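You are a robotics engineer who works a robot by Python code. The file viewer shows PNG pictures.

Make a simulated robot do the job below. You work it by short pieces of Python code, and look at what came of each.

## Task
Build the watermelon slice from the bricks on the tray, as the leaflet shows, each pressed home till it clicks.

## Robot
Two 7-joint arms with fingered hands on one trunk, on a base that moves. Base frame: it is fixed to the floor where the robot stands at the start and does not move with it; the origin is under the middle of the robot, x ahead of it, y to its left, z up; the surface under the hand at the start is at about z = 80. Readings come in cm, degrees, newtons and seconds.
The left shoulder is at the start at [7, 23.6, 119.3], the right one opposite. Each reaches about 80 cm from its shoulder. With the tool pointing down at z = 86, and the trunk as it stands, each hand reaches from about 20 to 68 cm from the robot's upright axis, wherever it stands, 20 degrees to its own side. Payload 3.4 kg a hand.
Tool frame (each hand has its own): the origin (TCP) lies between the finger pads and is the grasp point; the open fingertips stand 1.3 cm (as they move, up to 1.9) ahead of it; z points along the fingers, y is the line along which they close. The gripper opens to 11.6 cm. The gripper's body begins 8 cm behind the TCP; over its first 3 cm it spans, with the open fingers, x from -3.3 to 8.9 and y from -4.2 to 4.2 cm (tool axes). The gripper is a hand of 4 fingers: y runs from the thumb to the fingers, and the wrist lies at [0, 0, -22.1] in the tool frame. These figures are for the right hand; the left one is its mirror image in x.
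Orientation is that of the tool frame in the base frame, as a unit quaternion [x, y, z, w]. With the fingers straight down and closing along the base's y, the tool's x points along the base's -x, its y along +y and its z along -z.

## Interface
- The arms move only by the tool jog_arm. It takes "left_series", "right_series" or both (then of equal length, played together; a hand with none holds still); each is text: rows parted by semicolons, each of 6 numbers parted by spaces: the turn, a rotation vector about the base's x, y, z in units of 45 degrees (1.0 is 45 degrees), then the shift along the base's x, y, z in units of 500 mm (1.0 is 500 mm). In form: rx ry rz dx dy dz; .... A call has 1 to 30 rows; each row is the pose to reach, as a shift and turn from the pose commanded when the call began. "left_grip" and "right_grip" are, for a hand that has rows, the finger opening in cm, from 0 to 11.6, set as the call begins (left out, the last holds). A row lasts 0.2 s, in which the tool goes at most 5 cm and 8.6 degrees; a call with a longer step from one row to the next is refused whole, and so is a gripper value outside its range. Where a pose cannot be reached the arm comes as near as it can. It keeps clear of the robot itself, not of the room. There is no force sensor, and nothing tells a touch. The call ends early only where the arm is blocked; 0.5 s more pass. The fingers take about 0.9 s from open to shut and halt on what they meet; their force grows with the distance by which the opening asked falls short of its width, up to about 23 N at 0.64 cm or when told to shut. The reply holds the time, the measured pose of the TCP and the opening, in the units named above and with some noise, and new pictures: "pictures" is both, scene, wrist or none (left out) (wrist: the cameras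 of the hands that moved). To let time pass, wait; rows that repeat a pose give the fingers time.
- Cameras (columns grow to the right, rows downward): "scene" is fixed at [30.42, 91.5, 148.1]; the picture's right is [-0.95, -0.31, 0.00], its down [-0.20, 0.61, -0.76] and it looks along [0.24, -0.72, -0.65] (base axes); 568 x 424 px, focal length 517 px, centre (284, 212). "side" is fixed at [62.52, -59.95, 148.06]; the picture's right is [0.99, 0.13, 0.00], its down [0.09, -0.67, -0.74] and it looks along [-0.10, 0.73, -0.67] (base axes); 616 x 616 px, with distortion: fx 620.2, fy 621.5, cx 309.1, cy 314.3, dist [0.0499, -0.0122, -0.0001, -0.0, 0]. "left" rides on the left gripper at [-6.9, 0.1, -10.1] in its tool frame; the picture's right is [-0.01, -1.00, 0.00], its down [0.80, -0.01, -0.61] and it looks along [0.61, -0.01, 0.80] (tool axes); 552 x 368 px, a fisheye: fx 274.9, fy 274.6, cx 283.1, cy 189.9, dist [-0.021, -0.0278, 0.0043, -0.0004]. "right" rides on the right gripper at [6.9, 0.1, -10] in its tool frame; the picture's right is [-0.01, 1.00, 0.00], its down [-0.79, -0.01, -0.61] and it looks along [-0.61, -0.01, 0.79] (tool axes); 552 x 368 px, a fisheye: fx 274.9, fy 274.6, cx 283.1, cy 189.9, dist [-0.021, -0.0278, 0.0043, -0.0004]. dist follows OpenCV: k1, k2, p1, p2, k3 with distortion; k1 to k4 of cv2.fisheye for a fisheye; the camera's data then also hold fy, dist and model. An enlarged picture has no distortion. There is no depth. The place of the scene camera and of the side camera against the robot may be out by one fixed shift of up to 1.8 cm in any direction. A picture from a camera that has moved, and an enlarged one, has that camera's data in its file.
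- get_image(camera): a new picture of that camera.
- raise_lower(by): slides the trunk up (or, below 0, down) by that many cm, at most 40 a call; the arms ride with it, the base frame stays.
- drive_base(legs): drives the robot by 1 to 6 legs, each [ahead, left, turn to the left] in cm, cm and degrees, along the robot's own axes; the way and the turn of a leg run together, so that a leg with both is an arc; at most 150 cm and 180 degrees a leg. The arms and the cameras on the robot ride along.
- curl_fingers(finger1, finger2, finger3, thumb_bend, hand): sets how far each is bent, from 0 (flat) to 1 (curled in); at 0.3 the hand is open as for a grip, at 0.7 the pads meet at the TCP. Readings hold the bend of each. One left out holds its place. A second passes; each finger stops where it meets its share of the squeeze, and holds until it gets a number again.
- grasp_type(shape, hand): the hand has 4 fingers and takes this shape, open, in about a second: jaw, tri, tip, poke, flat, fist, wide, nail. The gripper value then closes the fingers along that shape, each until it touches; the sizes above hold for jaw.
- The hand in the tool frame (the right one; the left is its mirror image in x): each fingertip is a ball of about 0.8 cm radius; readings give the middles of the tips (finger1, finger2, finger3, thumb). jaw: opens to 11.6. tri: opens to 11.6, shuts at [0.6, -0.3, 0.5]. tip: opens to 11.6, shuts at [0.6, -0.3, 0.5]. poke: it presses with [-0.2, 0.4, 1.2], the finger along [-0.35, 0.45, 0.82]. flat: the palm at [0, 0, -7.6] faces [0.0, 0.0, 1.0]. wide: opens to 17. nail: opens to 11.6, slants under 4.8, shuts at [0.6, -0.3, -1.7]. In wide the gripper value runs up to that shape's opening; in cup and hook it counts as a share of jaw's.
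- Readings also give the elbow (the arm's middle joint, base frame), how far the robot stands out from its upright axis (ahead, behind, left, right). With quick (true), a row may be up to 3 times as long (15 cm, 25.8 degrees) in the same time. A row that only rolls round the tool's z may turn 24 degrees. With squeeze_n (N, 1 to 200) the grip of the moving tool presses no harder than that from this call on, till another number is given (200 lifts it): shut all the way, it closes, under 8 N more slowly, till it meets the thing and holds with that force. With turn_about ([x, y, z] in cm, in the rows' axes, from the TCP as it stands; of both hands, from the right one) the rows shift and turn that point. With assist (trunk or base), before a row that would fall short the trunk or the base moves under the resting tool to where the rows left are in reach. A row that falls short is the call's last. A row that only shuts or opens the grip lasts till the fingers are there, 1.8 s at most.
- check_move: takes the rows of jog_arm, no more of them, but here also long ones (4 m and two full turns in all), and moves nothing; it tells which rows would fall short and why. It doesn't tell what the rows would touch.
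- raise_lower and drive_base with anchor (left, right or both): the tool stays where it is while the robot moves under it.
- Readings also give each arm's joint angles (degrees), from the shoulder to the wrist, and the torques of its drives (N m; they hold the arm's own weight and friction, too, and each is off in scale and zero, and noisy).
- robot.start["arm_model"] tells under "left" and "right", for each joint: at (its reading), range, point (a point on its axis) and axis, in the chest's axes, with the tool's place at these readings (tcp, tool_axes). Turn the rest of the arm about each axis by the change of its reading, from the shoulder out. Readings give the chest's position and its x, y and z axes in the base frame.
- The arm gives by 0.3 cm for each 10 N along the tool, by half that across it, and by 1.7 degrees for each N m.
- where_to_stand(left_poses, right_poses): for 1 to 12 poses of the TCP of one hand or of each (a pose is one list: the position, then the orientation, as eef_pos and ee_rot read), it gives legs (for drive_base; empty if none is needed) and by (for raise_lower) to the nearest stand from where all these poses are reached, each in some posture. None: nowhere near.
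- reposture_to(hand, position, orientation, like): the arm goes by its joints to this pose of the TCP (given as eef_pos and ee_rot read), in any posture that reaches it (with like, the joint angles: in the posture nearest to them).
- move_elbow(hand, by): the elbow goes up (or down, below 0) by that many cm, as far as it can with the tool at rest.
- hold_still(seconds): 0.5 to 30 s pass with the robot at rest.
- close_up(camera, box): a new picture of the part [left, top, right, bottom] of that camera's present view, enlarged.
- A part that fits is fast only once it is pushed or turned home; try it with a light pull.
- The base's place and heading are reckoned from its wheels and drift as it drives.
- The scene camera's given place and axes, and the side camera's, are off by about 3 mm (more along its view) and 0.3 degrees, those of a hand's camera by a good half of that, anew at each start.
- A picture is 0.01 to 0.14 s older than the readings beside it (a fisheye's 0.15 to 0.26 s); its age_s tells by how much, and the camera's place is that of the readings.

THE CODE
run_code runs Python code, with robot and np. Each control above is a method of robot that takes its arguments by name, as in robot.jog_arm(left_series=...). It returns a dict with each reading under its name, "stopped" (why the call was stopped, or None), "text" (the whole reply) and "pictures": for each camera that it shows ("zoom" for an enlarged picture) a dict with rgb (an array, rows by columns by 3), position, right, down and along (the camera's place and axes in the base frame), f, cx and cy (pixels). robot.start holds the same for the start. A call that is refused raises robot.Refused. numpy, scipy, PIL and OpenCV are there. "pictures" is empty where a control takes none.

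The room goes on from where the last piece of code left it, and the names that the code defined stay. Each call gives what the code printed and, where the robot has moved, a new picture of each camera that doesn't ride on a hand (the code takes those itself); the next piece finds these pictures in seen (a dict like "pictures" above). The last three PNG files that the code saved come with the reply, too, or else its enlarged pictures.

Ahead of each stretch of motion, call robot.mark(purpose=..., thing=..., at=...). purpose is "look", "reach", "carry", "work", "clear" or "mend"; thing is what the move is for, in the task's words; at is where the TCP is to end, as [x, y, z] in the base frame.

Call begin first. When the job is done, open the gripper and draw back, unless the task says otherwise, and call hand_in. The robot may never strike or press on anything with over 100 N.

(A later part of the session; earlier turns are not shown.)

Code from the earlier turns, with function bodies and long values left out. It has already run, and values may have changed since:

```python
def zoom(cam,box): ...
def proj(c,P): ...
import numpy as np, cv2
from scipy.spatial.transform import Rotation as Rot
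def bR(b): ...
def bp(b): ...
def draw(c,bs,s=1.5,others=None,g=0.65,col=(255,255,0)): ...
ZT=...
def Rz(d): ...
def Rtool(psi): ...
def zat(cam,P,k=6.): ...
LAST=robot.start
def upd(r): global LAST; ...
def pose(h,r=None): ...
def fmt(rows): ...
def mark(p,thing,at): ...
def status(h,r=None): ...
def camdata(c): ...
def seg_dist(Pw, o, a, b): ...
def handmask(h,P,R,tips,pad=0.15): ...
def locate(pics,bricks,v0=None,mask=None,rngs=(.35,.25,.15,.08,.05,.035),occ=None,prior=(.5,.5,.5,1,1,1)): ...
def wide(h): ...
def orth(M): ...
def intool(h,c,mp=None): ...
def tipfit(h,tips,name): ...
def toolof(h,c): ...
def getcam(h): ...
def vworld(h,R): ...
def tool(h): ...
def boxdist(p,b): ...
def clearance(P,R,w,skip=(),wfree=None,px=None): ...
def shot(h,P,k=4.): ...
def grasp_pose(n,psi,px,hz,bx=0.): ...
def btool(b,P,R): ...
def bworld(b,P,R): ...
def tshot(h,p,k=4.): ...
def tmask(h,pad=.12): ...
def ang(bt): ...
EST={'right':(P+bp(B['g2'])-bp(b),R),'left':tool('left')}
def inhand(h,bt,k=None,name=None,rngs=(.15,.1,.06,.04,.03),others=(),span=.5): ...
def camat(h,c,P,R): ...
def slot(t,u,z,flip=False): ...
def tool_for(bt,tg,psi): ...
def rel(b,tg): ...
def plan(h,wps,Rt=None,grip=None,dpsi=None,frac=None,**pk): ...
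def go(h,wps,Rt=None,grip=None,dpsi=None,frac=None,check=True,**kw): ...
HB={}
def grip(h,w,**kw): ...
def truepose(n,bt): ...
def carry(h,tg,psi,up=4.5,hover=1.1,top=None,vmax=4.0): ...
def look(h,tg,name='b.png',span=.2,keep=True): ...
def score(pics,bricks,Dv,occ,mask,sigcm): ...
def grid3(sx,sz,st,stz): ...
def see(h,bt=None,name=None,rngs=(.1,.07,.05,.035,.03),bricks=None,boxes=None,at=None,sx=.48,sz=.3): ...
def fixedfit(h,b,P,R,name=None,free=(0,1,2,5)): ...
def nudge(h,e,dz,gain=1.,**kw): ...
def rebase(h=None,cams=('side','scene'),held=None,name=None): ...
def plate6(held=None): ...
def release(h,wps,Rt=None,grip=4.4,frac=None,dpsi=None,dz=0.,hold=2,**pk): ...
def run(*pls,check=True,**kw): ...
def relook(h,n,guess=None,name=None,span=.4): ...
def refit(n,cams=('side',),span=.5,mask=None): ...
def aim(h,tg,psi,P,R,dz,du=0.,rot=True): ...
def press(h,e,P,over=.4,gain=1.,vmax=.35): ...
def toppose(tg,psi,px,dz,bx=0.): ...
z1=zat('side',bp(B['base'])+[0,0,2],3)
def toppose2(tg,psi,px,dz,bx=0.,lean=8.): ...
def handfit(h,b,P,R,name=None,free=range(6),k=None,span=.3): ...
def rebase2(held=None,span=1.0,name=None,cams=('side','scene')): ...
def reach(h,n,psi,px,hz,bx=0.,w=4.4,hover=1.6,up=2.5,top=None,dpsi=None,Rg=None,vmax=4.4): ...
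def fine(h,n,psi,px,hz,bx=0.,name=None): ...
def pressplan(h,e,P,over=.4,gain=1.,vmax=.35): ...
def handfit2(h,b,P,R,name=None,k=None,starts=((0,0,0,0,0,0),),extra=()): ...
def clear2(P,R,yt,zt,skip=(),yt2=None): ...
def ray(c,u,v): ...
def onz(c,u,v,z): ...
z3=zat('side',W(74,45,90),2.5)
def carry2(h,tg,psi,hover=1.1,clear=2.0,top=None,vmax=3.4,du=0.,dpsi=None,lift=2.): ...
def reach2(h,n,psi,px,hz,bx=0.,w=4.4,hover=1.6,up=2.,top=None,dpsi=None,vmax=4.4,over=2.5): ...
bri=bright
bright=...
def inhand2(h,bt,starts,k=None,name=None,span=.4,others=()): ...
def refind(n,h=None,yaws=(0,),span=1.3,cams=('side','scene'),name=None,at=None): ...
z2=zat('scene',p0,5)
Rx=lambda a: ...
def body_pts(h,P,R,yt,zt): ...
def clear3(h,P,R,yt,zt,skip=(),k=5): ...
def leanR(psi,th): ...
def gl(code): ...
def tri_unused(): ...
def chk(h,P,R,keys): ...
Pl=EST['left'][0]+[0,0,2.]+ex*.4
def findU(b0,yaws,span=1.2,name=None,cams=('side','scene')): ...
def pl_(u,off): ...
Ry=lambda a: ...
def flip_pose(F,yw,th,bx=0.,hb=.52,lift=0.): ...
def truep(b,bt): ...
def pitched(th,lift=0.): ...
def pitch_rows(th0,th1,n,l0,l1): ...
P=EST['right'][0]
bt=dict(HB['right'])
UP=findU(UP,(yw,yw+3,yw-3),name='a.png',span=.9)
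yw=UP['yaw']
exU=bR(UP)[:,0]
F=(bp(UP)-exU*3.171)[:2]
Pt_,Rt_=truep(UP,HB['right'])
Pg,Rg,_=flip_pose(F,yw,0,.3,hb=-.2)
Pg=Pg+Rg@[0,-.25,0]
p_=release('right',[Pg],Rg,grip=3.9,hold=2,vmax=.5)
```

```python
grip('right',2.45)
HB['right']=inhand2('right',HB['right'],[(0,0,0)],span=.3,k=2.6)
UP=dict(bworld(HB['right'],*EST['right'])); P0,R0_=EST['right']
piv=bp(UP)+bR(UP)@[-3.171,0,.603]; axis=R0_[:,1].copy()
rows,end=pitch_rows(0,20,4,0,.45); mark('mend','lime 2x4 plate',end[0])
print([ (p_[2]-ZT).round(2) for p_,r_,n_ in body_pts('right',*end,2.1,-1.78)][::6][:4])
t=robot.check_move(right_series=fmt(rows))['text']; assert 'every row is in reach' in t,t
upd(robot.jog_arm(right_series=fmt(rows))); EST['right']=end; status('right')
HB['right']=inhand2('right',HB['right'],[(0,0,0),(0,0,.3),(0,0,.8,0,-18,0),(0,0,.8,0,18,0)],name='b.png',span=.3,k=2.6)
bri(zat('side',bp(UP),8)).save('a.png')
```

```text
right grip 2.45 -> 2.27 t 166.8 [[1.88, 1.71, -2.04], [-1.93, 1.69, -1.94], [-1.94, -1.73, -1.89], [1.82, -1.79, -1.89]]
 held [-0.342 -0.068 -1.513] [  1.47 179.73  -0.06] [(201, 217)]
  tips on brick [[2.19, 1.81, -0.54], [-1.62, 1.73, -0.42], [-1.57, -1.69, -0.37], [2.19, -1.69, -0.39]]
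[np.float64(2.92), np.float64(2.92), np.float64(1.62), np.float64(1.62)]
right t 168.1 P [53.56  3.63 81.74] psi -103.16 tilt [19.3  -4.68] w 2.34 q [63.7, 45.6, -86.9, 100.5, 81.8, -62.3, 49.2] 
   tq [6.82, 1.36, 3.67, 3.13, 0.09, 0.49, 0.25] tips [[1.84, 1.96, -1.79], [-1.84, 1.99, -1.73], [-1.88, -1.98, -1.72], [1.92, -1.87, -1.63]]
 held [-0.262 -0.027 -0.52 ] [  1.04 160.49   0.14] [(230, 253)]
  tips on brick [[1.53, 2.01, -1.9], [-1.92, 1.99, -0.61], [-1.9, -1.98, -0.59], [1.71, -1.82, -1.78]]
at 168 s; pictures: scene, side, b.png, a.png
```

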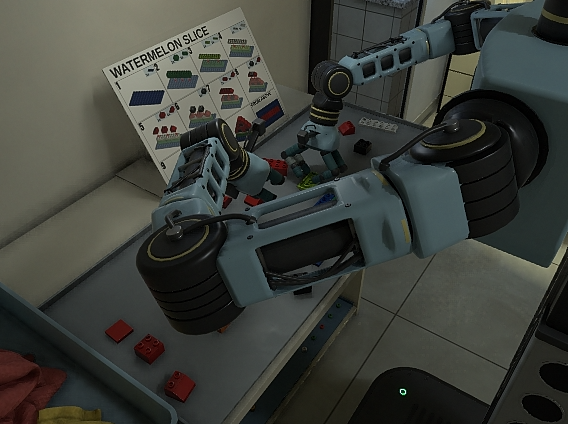

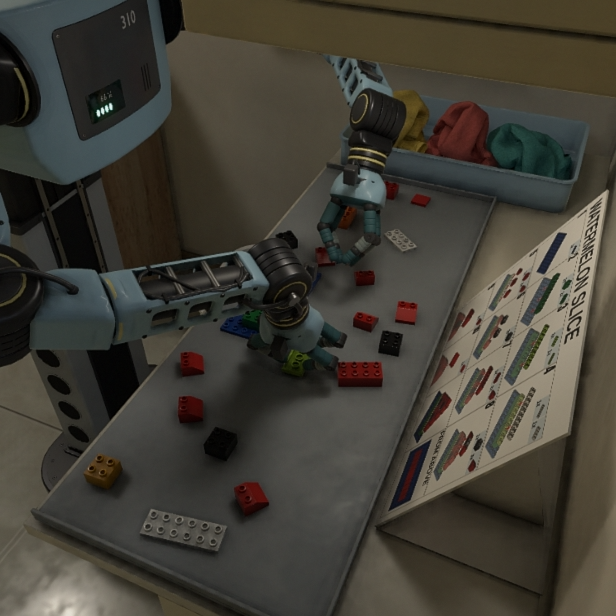

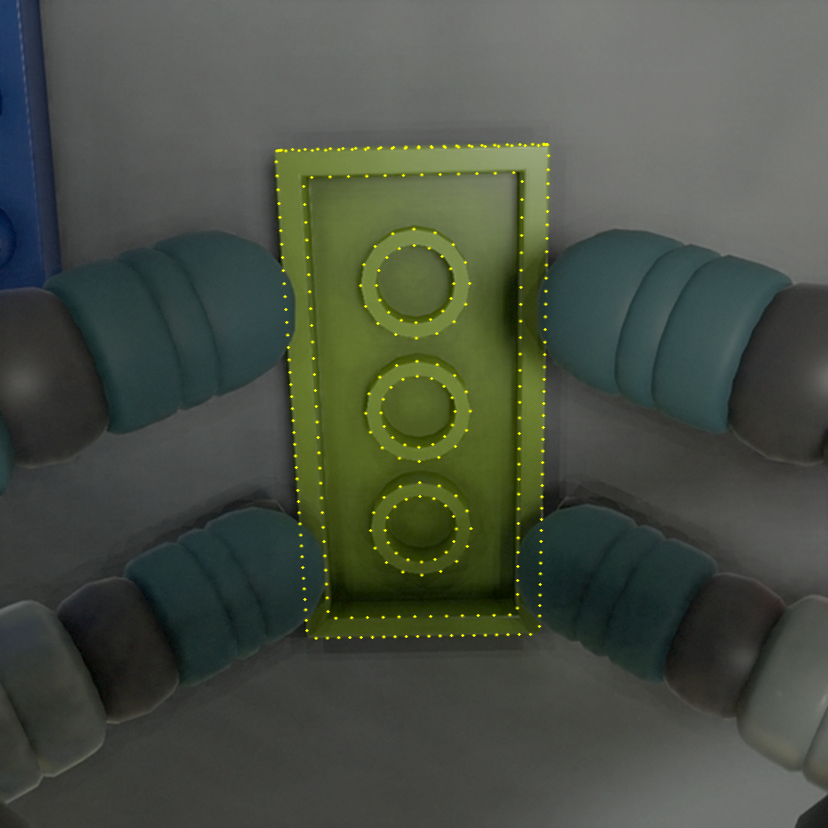

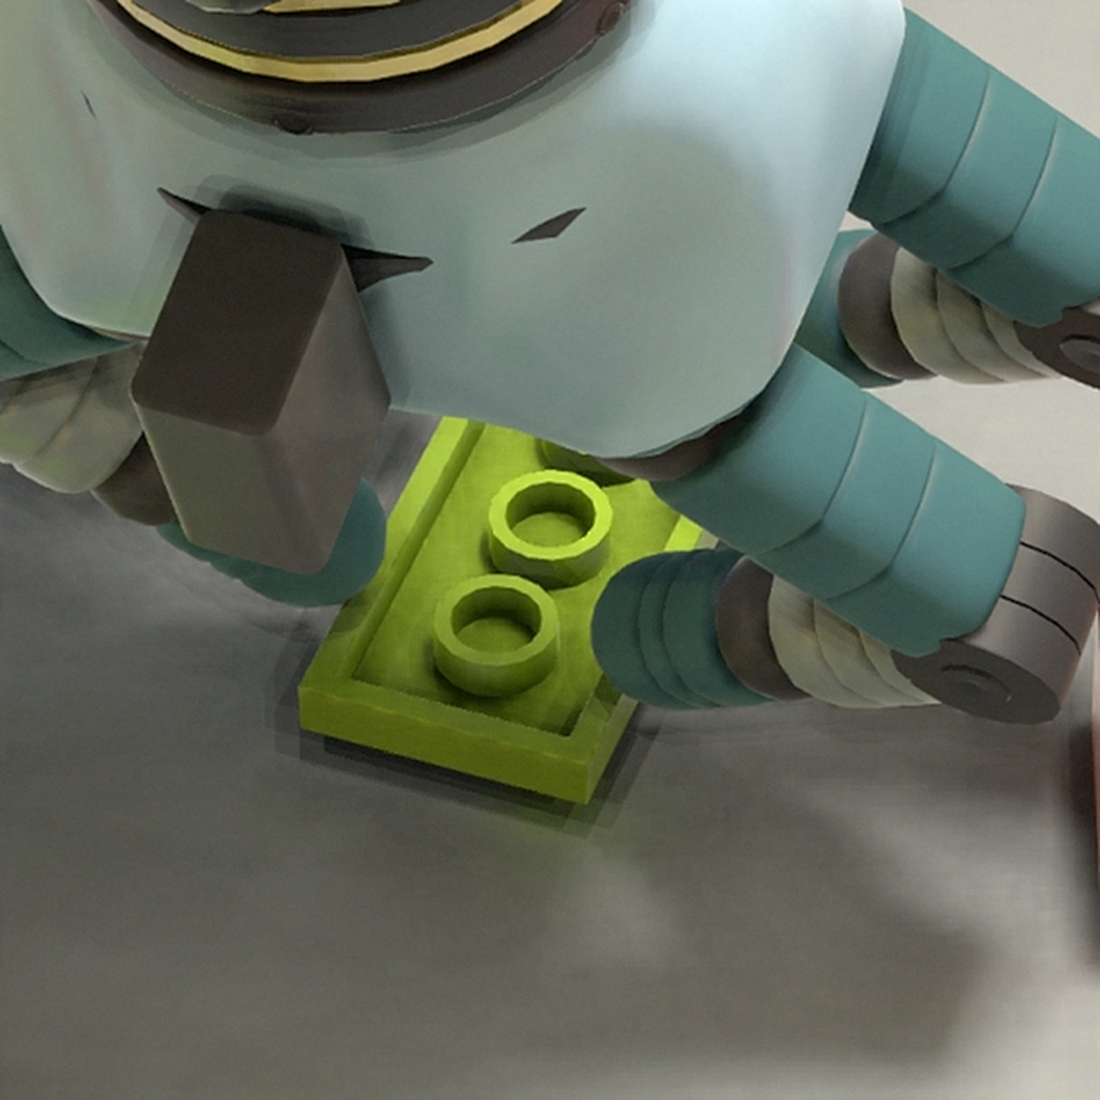

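```python
import inspect
from PIL import Image
for c in ['scene','side','right']:
    r=robot.get_image(camera=c)
    Image.fromarray(r['pictures'][c]['rgb']).save('cur_%s.png'%c)
print(r['text'])
```

```text
taken
at 168 s; pictures: cur_scene.png, cur_side.png, cur_right.png
```

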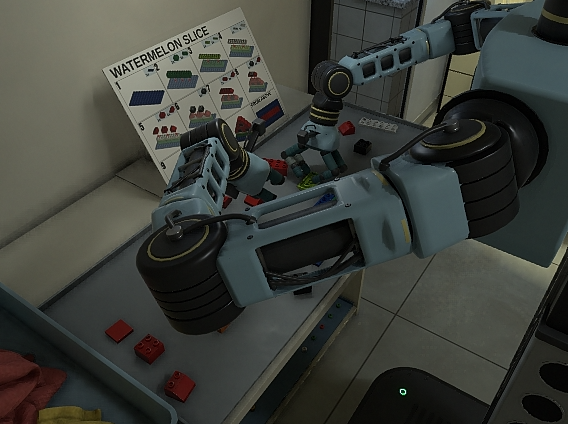

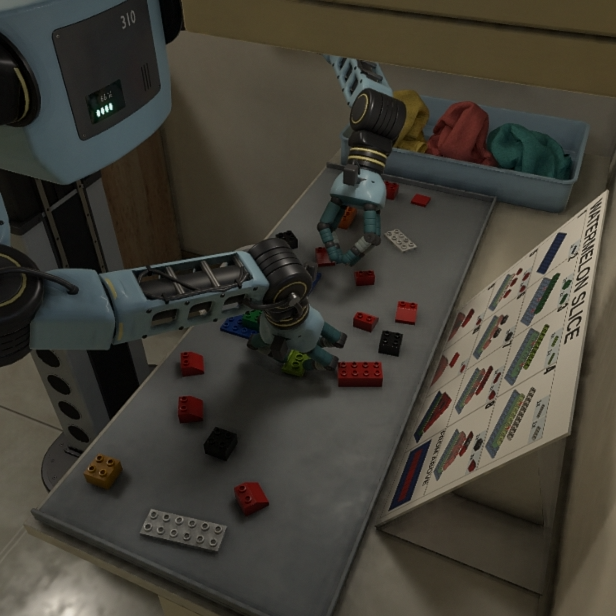

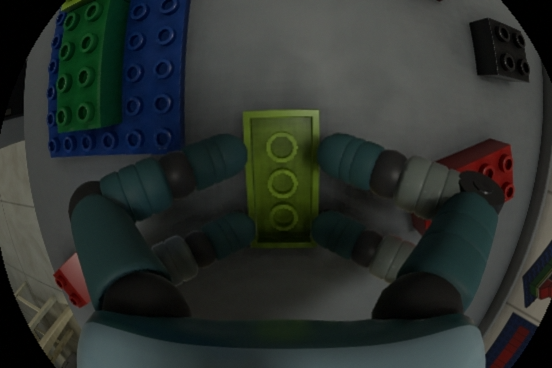

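```python
status('right'); status('left')
print({k:v for k,v in LAST.items() if k not in('pictures','text')})
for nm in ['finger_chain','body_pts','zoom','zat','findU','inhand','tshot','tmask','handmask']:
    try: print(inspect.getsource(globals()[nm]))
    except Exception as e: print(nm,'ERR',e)
z1=zoom('right',[200,100,370,270]); Image.fromarray(bri(z1['rgb']) if True else z1['rgb']).save('a.png')
```

```text
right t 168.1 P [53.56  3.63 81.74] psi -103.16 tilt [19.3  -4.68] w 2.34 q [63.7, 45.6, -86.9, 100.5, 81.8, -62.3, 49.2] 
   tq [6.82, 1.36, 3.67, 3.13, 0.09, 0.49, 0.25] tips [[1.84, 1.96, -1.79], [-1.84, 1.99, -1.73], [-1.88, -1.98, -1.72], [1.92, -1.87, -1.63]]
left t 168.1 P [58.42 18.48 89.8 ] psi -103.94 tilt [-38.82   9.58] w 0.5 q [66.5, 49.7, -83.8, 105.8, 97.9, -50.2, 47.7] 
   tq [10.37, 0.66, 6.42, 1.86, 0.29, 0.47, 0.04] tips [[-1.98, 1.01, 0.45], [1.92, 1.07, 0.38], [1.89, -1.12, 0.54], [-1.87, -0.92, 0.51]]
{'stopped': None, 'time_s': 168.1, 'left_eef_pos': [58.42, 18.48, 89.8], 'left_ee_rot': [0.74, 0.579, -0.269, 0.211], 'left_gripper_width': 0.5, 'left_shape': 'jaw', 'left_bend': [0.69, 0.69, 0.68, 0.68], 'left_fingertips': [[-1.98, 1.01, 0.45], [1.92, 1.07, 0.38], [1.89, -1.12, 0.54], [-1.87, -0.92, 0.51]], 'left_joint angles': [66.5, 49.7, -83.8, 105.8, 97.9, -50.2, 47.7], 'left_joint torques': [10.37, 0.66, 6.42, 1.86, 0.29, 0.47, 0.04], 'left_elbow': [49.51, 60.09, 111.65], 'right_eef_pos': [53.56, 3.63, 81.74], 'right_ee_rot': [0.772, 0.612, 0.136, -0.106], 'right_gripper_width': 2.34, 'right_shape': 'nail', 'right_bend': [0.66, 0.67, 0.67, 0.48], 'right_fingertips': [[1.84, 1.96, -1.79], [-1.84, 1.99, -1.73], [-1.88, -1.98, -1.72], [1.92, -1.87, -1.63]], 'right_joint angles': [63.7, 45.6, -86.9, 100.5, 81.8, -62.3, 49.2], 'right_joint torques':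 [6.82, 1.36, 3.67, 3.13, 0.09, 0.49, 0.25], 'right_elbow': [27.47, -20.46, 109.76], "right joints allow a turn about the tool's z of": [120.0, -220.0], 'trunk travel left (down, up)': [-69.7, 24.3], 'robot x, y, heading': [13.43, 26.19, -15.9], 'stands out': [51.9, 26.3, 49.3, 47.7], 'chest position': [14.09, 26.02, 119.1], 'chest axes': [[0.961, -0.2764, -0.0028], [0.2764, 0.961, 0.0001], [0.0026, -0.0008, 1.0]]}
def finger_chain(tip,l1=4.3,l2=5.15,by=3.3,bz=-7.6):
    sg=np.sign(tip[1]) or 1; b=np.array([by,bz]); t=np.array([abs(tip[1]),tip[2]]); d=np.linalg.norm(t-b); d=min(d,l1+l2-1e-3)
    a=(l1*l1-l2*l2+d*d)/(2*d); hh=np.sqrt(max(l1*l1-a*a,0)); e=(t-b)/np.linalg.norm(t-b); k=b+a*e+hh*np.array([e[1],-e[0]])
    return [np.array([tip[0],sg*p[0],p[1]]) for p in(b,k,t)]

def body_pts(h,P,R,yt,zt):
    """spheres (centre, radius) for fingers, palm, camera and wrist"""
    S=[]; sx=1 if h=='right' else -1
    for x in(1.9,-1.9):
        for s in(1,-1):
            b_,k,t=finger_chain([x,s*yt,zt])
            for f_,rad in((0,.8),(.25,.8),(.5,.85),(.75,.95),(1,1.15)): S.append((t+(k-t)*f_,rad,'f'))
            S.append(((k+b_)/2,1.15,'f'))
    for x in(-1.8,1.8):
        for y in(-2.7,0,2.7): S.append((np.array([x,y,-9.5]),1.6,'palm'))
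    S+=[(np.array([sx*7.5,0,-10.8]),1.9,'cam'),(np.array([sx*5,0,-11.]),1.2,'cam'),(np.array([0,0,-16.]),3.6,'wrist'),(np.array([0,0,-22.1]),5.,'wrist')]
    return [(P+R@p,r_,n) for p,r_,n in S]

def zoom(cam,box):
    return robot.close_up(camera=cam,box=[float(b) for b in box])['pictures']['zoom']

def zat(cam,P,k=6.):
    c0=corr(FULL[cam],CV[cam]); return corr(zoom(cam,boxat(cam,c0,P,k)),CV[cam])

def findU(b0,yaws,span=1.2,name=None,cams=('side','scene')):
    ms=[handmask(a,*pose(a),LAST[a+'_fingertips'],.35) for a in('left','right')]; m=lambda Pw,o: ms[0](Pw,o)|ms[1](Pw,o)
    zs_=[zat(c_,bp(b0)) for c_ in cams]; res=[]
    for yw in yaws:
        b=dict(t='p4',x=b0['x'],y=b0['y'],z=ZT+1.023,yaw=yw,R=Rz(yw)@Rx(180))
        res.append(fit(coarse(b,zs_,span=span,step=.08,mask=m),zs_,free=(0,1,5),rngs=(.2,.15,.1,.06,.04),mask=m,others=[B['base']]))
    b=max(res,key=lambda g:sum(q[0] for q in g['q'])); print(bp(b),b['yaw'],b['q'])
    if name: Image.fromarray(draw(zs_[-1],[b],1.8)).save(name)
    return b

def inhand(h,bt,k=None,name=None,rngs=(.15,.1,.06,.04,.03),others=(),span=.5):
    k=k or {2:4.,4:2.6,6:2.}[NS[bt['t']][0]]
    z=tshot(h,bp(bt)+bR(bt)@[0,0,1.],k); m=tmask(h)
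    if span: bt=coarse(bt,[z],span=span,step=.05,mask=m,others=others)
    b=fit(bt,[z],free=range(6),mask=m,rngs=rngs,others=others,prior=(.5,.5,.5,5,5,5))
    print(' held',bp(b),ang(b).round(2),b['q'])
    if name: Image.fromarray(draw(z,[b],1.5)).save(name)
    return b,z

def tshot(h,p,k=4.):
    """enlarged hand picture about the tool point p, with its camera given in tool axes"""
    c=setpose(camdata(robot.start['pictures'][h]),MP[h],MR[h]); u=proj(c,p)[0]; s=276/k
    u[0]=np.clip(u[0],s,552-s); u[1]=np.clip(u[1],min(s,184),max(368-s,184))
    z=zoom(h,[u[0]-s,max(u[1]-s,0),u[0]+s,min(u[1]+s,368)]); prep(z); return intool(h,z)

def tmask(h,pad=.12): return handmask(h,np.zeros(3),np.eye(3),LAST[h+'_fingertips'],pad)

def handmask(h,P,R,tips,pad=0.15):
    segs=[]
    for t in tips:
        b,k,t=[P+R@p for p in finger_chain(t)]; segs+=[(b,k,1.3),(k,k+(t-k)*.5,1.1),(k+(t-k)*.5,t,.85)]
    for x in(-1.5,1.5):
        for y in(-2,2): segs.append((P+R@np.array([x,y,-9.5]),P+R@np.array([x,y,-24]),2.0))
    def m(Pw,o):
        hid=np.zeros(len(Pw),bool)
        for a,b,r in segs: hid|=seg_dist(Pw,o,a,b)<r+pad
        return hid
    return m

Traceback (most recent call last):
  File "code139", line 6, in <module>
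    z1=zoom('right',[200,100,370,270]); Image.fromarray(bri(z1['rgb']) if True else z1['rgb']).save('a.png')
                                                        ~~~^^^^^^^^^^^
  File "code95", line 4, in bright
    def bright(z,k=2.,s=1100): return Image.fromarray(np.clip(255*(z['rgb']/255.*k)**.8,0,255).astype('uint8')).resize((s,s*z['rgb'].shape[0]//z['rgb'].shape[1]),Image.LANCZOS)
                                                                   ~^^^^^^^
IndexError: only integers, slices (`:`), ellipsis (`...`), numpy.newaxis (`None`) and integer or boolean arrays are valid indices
at 168 s; pictures: 747_zoom.png
```

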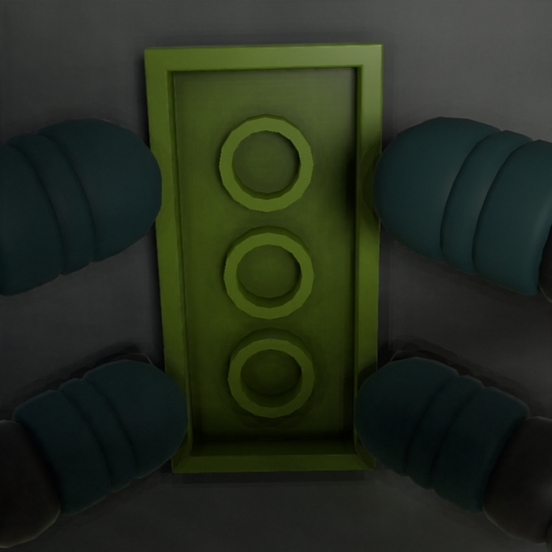

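```python
z1=zoom('right',[225,195,345,275]); bright(z1,3.,1300).save('a.png')
z2=zat('side',bp(UP)+[0,0,1],6); bright(z2,2.,1000).save('b.png')
Pl,Rl=pose('left')
z3=zat('side',Pl,6); bright(z3,2.,1000).save('c.png')
```

```text
Traceback (most recent call last):
  File "code140", line 1, in <module>
    z1=zoom('right',[225,195,345,275]); bright(z1,3.,1300).save('a.png')
                                        ~~~~~~^^^^^^^^^^^^
TypeError: bright() takes from 1 to 2 positional arguments but 3 were given
at 168 s; pictures: 748_zoom.png
```

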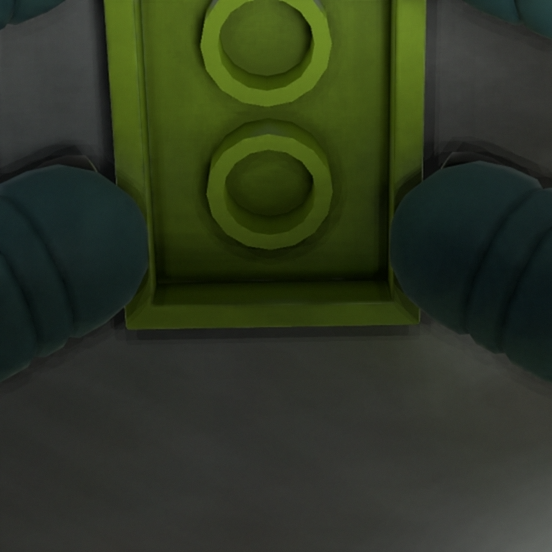

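```python
z1=zoom('right',[232,200,332,266]); bri(z1,4.,1400).save('a.png')
z2=zat('side',bp(UP)+[0,0,1],6); bri(z2,2.5,1000).save('b.png')
Pl,Rl=pose('left')
z3=zat('side',Pl,6); bri(z3,2.5,1000).save('c.png')
```

```text
at 168 s; pictures: a.png, b.png, c.png
```

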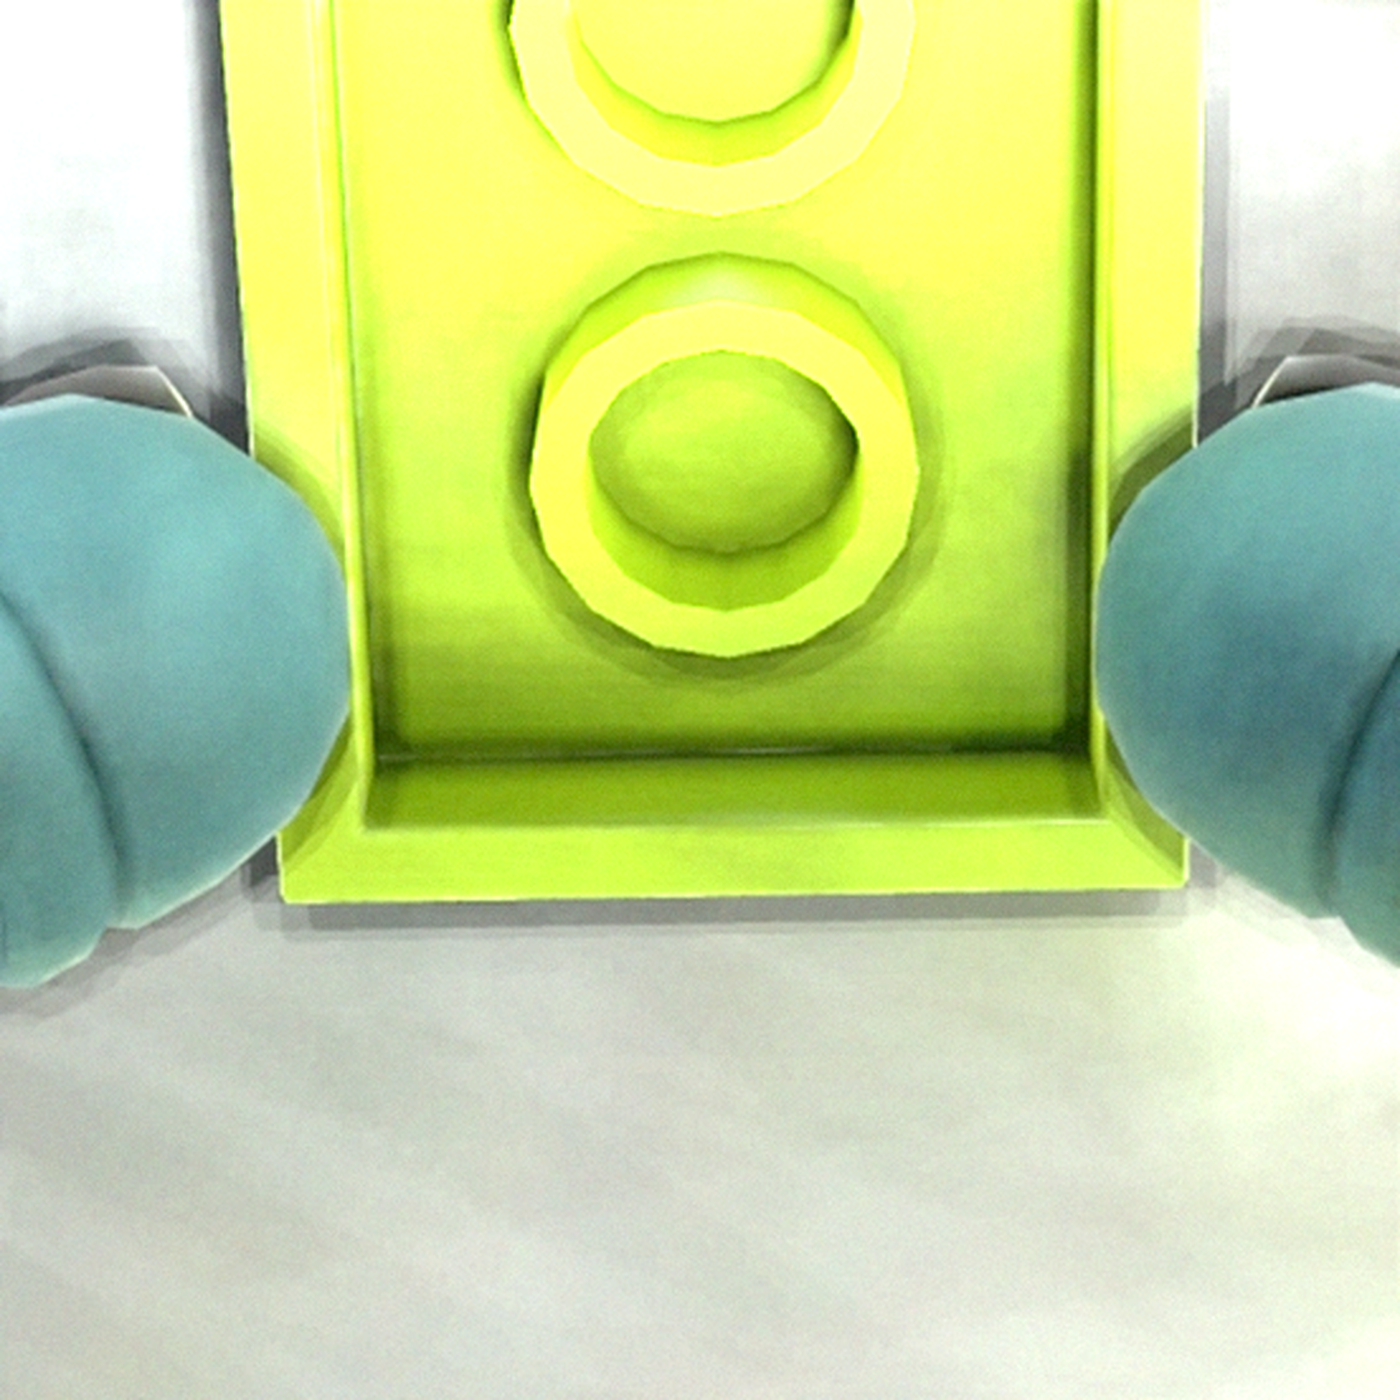

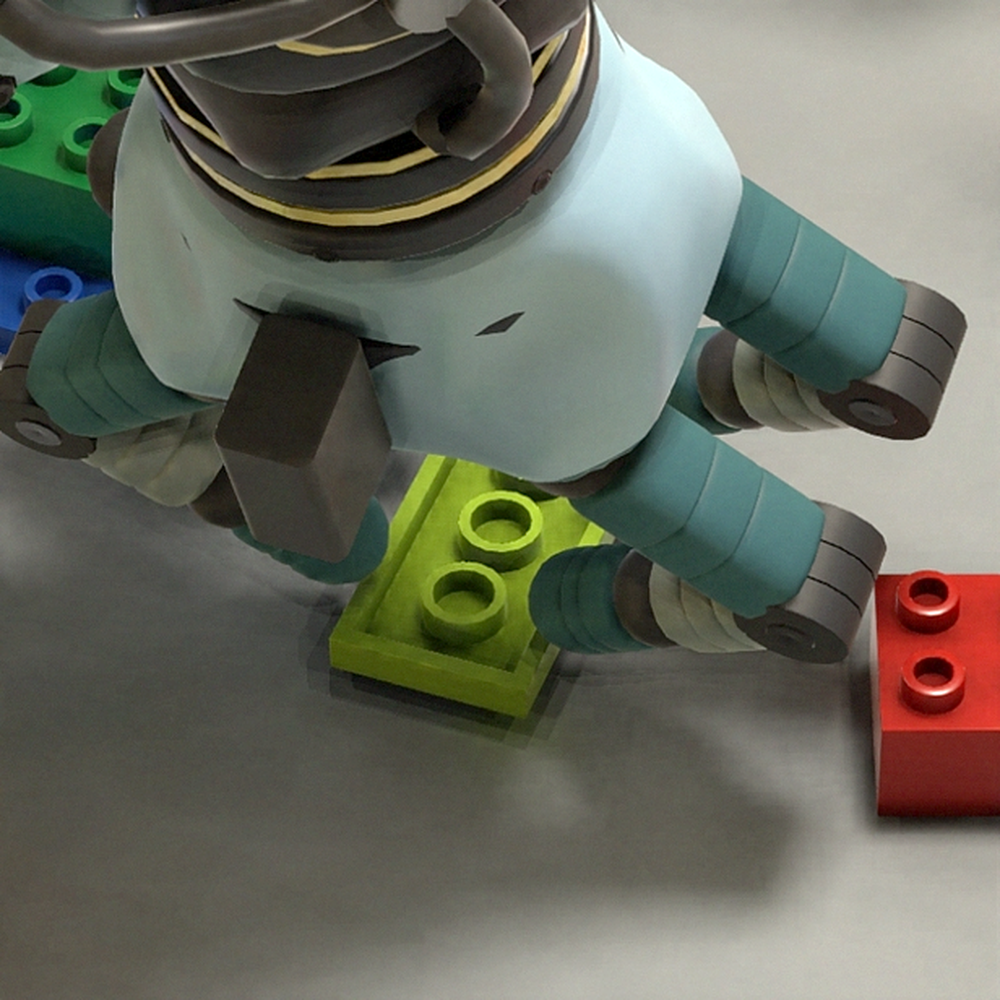

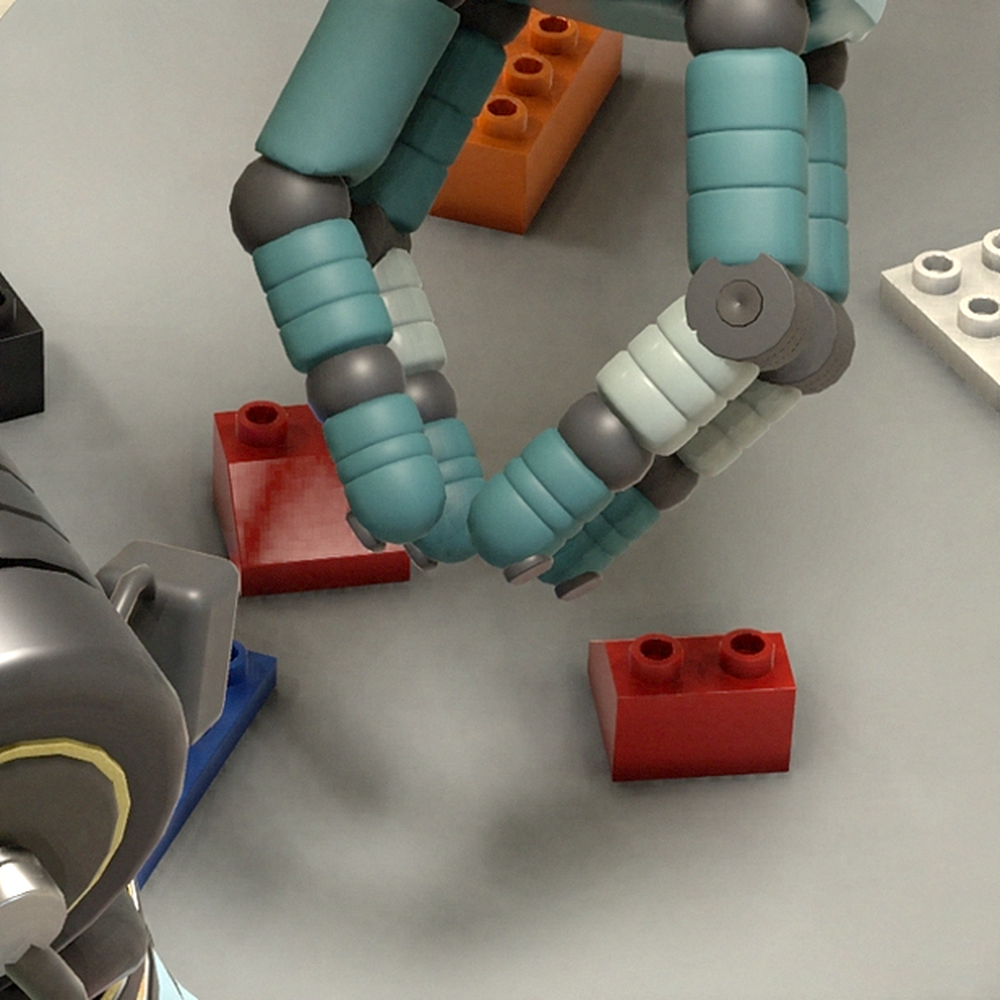

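```python
UP=findU(UP,(UP['yaw'],),span=.5)
yw=UP['yaw']; eA=Rz(yw)@[1,0,0]; eL=Rz(yw)@[0,-1,0]; C0=np.r_[bp(UP)[:2],ZT]; print(eA,eL)
def fpose(lat,hz,roll,al=0.,yn=-.95,zn=.5):
    """tool pose with the thumb-side balls at (lat, hz) from the plate's middle; roll>0 lifts the finger side"""
    R=Rtool(yw-180); ax=np.cross(eL,[0,0,1.]); R=Rot.from_rotvec(ax*np.radians(roll)).as_matrix()@R
    return C0+eL*lat+eA*al+[0,0,hz]-R@np.array([0,yn,zn]),R
Ph,Rh=fpose(-1.47,2.9,-4); print(Ph,Rh[:,1],EST['right'][0])
mark('mend','upside-down lime 2x4',Ph)
r=go('right',[EST['right'][0]+[0,0,1.2],Ph],Rh,frac=[.3,1],vmax=2.)
r=upd(robot.curl_fingers(finger1=.525,finger2=.525,finger3=.69,thumb_bend=.69,hand='right'))
status('right'); print(r['right_bend'],r['right_shape'])
bt=inhand2('right',btool(UP,*EST['right']),[(0,0,0)],name='a.png')
```

```text
[53.304  3.432 81.981] 77.65775725703395 [(102, 116), (155, 209)]
[0.214 0.977 0.   ] [ 0.977 -0.214  0.   ]
[52.828  3.536 84.291] [ 0.975 -0.213 -0.07 ] [53.473  3.797 81.557]
right 4 rows t=169.4 read-est [0.15 0.   0.04] [-0.06 -0.32 -0.09] w 2.35
right t 170.7 P [53.    3.54 84.29] psi -102.34 tilt [0.79 3.58] w 0.73 q [72.5, 34.6, -90.8, 98.4, 77.2, -83.2, 61.0] 
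   tq [8.66, -0.57, 3.24, 2.4, -0.11, 0.19, 0.14] tips [[1.89, 1.54, -0.77], [-1.92, 1.59, -0.8], [-1.91, -0.54, -1.07], [1.9, -0.47, 0.11]]
[0.68, 0.68, 0.75, 0.69] fingers
 held [-0.057  0.639  2.352] [175.93  -0.3    0.66] [(213, 222)]
  tips on brick [[1.92, 1.13, -3.06], [-1.89, 1.16, -3.06], [-1.88, -0.94, -3.48], [1.94, -0.94, -2.33]]
at 171 s; pictures: scene, side, a.png
```

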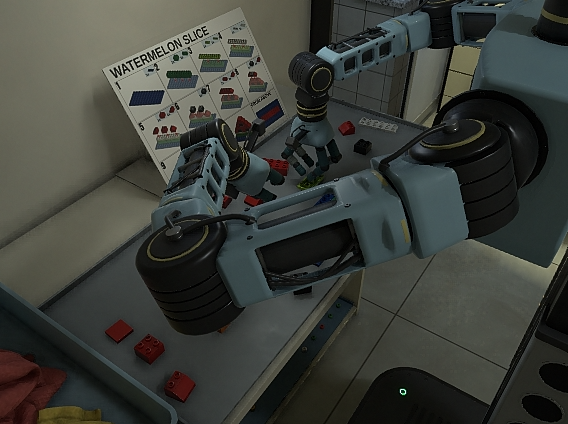

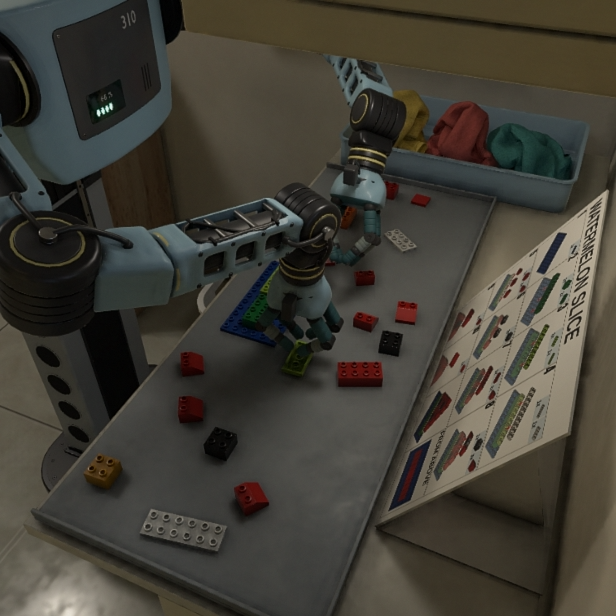

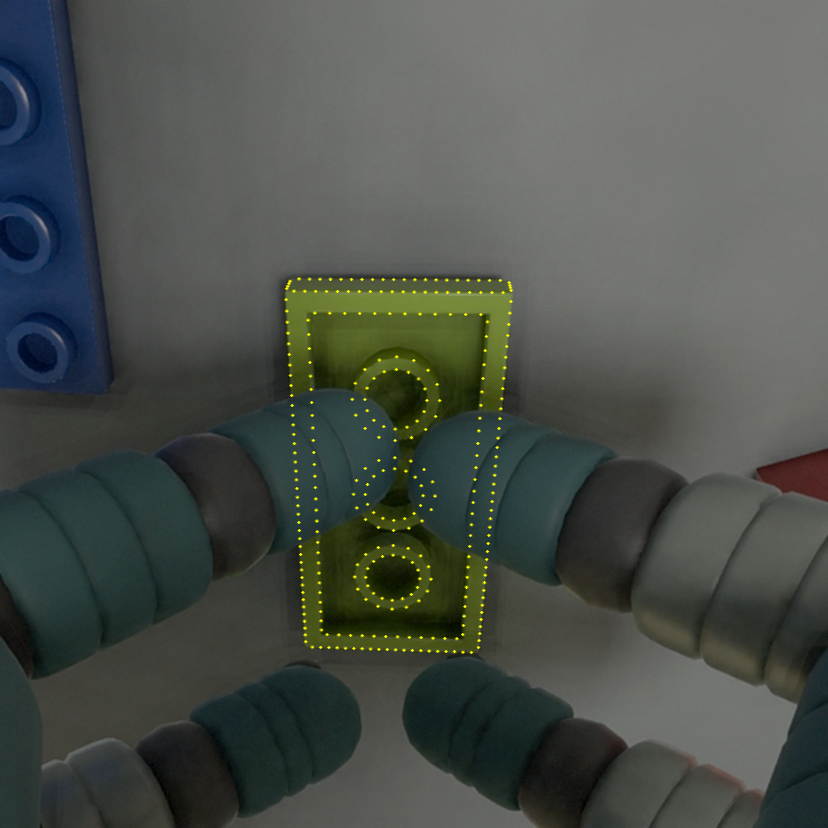

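```python
print(LAST['text'])
r=robot.get_image(camera='side'); print({k:v for k,v in r.items() if k!='pictures'})
z2=zat('side',bp(UP)+[0,0,3],6); bri(z2,2.,1000).save('b.png')
```

```text
time_s: 170.7
left_eef_pos: [58.43, 18.51, 89.79]
left_ee_rot: [0.74, 0.579, -0.269, 0.211]
left_gripper_width: 0.5
left_shape: jaw
left_bend: [0.69, 0.69, 0.68, 0.68]
left_fingertips: [[-1.98, 1.01, 0.45], [1.92, 1.07, 0.38], [1.89, -1.12, 0.54], [-1.87, -0.92, 0.51]]
left_joint angles: [66.5, 49.7, -83.8, 105.8, 97.9, -50.1, 47.8]
left_joint torques: [10.5, 1.05, 6.61, 1.73, 0.34, 0.43, 0.01]
left_elbow: [49.51, 60.09, 111.65]
right_eef_pos: [53.0, 3.54, 84.29]
right_ee_rot: [0.779, 0.627, -0.02, -0.025]
right_gripper_width: 0.73
right_shape: fingers
right_bend: [0.68, 0.68, 0.75, 0.69]
right_fingertips: [[1.89, 1.54, -0.77], [-1.92, 1.59, -0.8], [-1.91, -0.54, -1.07], [1.9, -0.47, 0.11]]
right_joint angles: [72.5, 34.6, -90.8, 98.4, 77.2, -83.2, 61.0]
right_joint torques: [8.66, -0.57, 3.24, 2.4, -0.11, 0.19, 0.14]
right_elbow: [32.49, -17.35, 111.85]
trunk travel left (down, up): [-69.7, 24.3]
robot x, y, heading: [13.43, 26.19, -15.9]
stands out: [50.9, 26.3, 49.3, 43.0]
chest position: [14.12, 26.06, 119.1]
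chest axes: [[0.961, -0.2765, -0.0029], [0.2765, 0.961, -0.0003], [0.0029, -0.0005, 1.0]]
{'stopped': None, 'text': 'taken', 'taken': ''}
at 171 s; pictures: b.png
```

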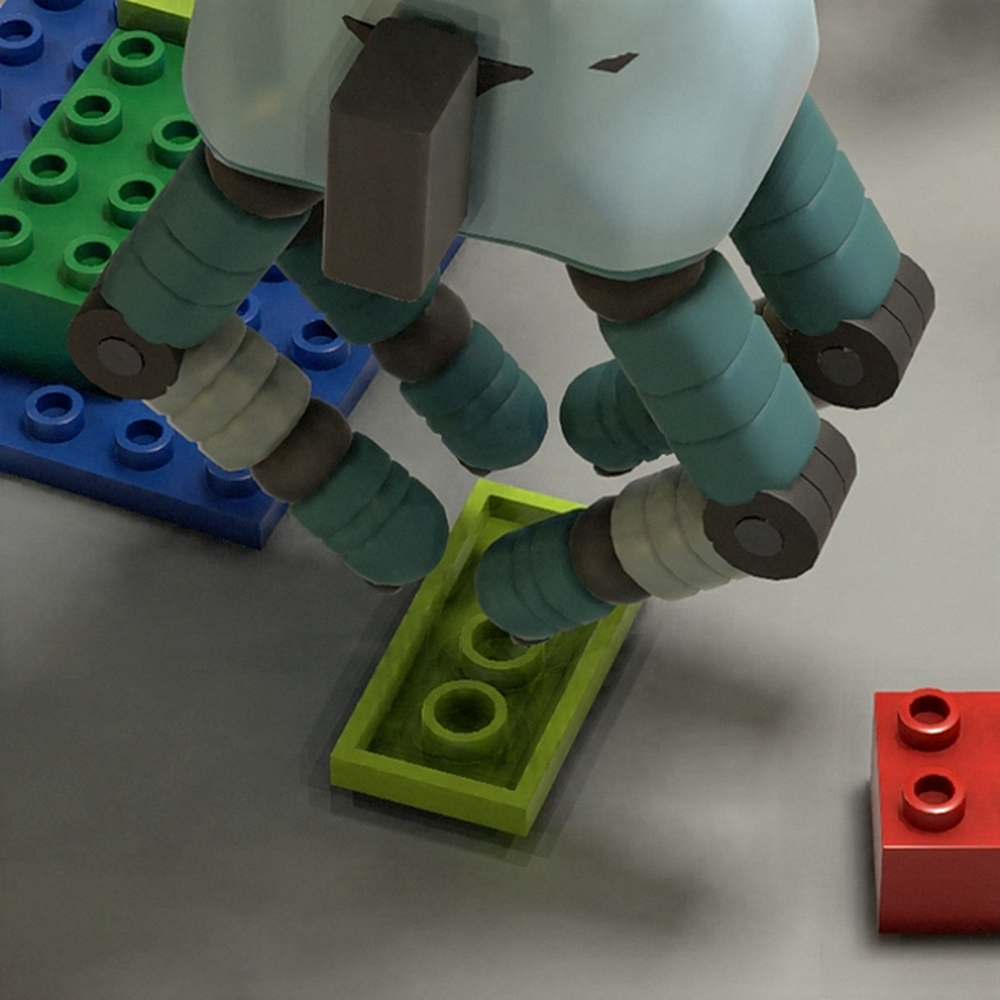

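```python
r=upd(robot.curl_fingers(finger1=.525,finger2=.525,finger3=.68,thumb_bend=.68,hand='right'))
status('right'); print(r['right_bend'],r['right_shape'])
```

```text
right t 172.1 P [53.    3.54 84.29] psi -102.34 tilt [0.79 3.58] w 2.68 q [72.5, 34.6, -90.8, 98.4, 77.2, -83.2, 61.0] 
   tq [8.55, -0.4, 3.18, 1.66, -0.19, 0.18, 0.11] tips [[1.81, 3.14, 0.34], [-1.89, 3.09, 0.45], [-1.92, -0.58, 0.11], [1.85, -1.14, 0.51]]
[0.55, 0.54, 0.72, 0.68] fingers
at 172 s; pictures: scene, side
```

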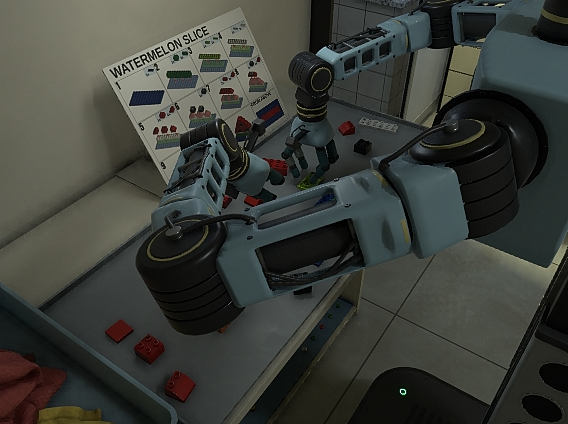

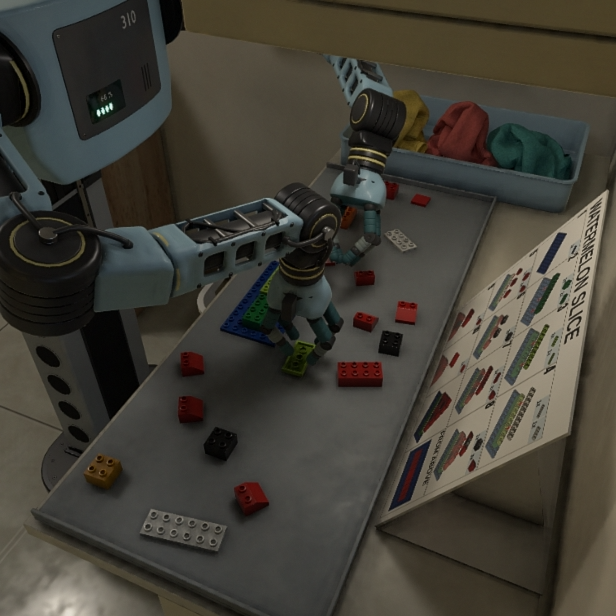

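```python
def tipsview(h,name='a.png',k=3.,p=(0,0,1.),tips=None,bs=()):
    z=tshot(h,np.array(p,float),k); im=np.array(draw(z,list(bs),1.6)); s=im.shape[1]/z['rgb'].shape[1]
    import cv2
    for t in tips or LAST[h+'_fingertips']:
        t=np.array(t,float); o=z['position'] if 'position' in z else z['p']; d=t-o; d/=np.linalg.norm(d); a=np.cross(d,[0,1,0]); a/=np.linalg.norm(a); b=np.cross(d,a)
        for u in proj(z,np.array([t+.8*(np.cos(f)*a+np.sin(f)*b) for f in np.linspace(0,6.28,40)])): cv2.circle(im,(int(u[0]*s),int(u[1]*s)),1,(255,60,60),-1)
    Image.fromarray(im).save(name); return z
z=tshot('right',np.array([0,0,1.]),3.); print(z.keys())
```

```text
dict_keys(['position', 'right', 'down', 'along', 'f', 'cx', 'cy', 'age_s', 'rgb', '_im'])
at 172 s; pictures: 763_zoom.png
```

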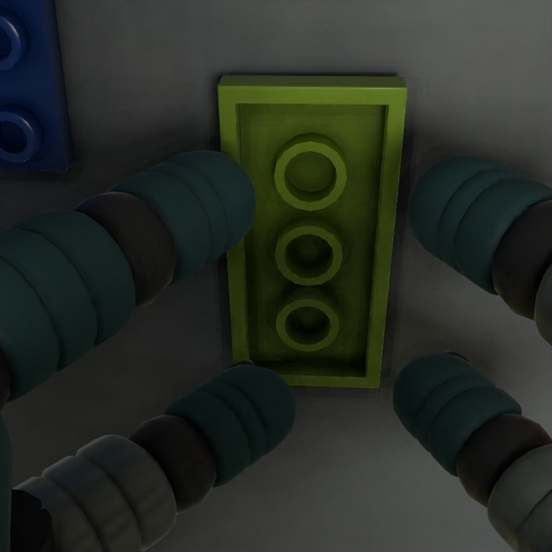

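```python
z=tipsview('right',bs=[bt])
```

```text
at 172 s; pictures: a.png
```

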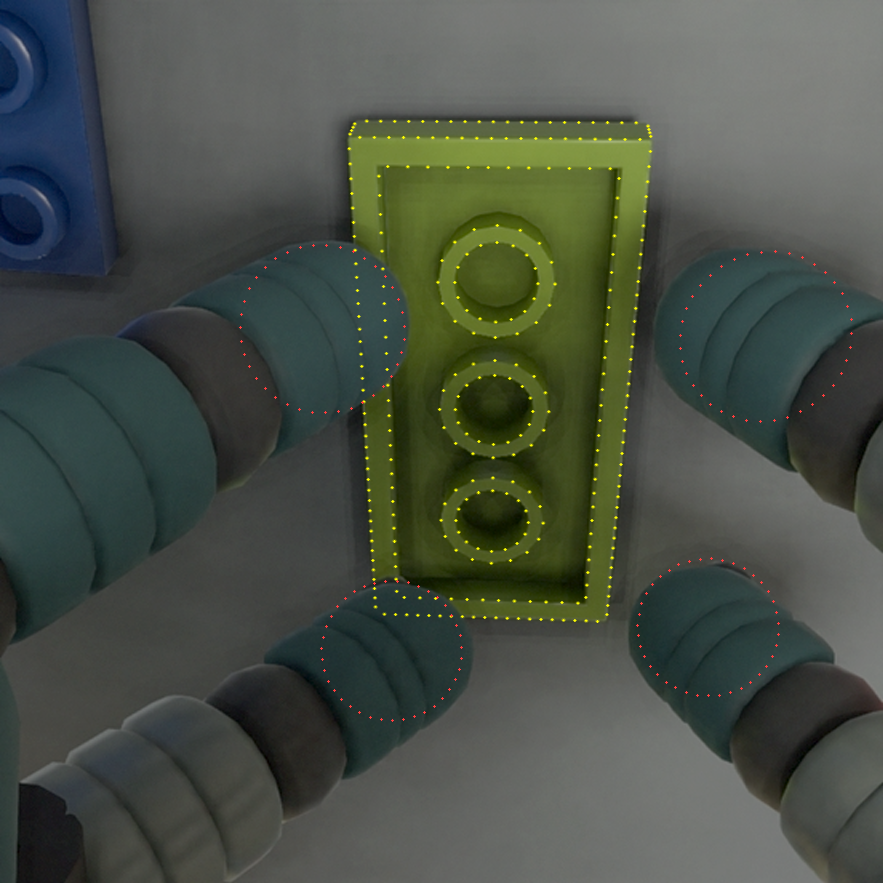

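```python
r=upd(robot.curl_fingers(finger1=.515,finger2=.52,finger3=.675,hand='right'))
status('right'); print(r['right_bend'],r['right_shape'])
bt=inhand2('right',bt,[(0,0,0)]); z=tipsview('right',bs=[bt])
```

```text
right t 173.0 P [53.    3.54 84.29] psi -102.34 tilt [0.79 3.58] w 3.13 q [72.5, 34.6, -90.8, 98.4, 77.2, -83.2, 61.0] 
   tq [8.4, -0.13, 3.57, 1.87, -0.08, 0.17, 0.13] tips [[1.96, 3.65, 0.37], [-1.99, 3.39, 0.47], [-1.84, -1.14, 0.5], [1.85, -1.14, 0.51]]
[0.51, 0.52, 0.67, 0.68] fingers
 held [-0.054  0.641  2.338] [175.98  -0.26   0.43] [(281, 283)]
  tips on brick [[2.0, 3.15, -1.76], [-1.95, 2.87, -1.66], [-1.79, -1.65, -1.95], [1.9, -1.64, -1.96]]
at 173 s; pictures: scene, side, a.png
```

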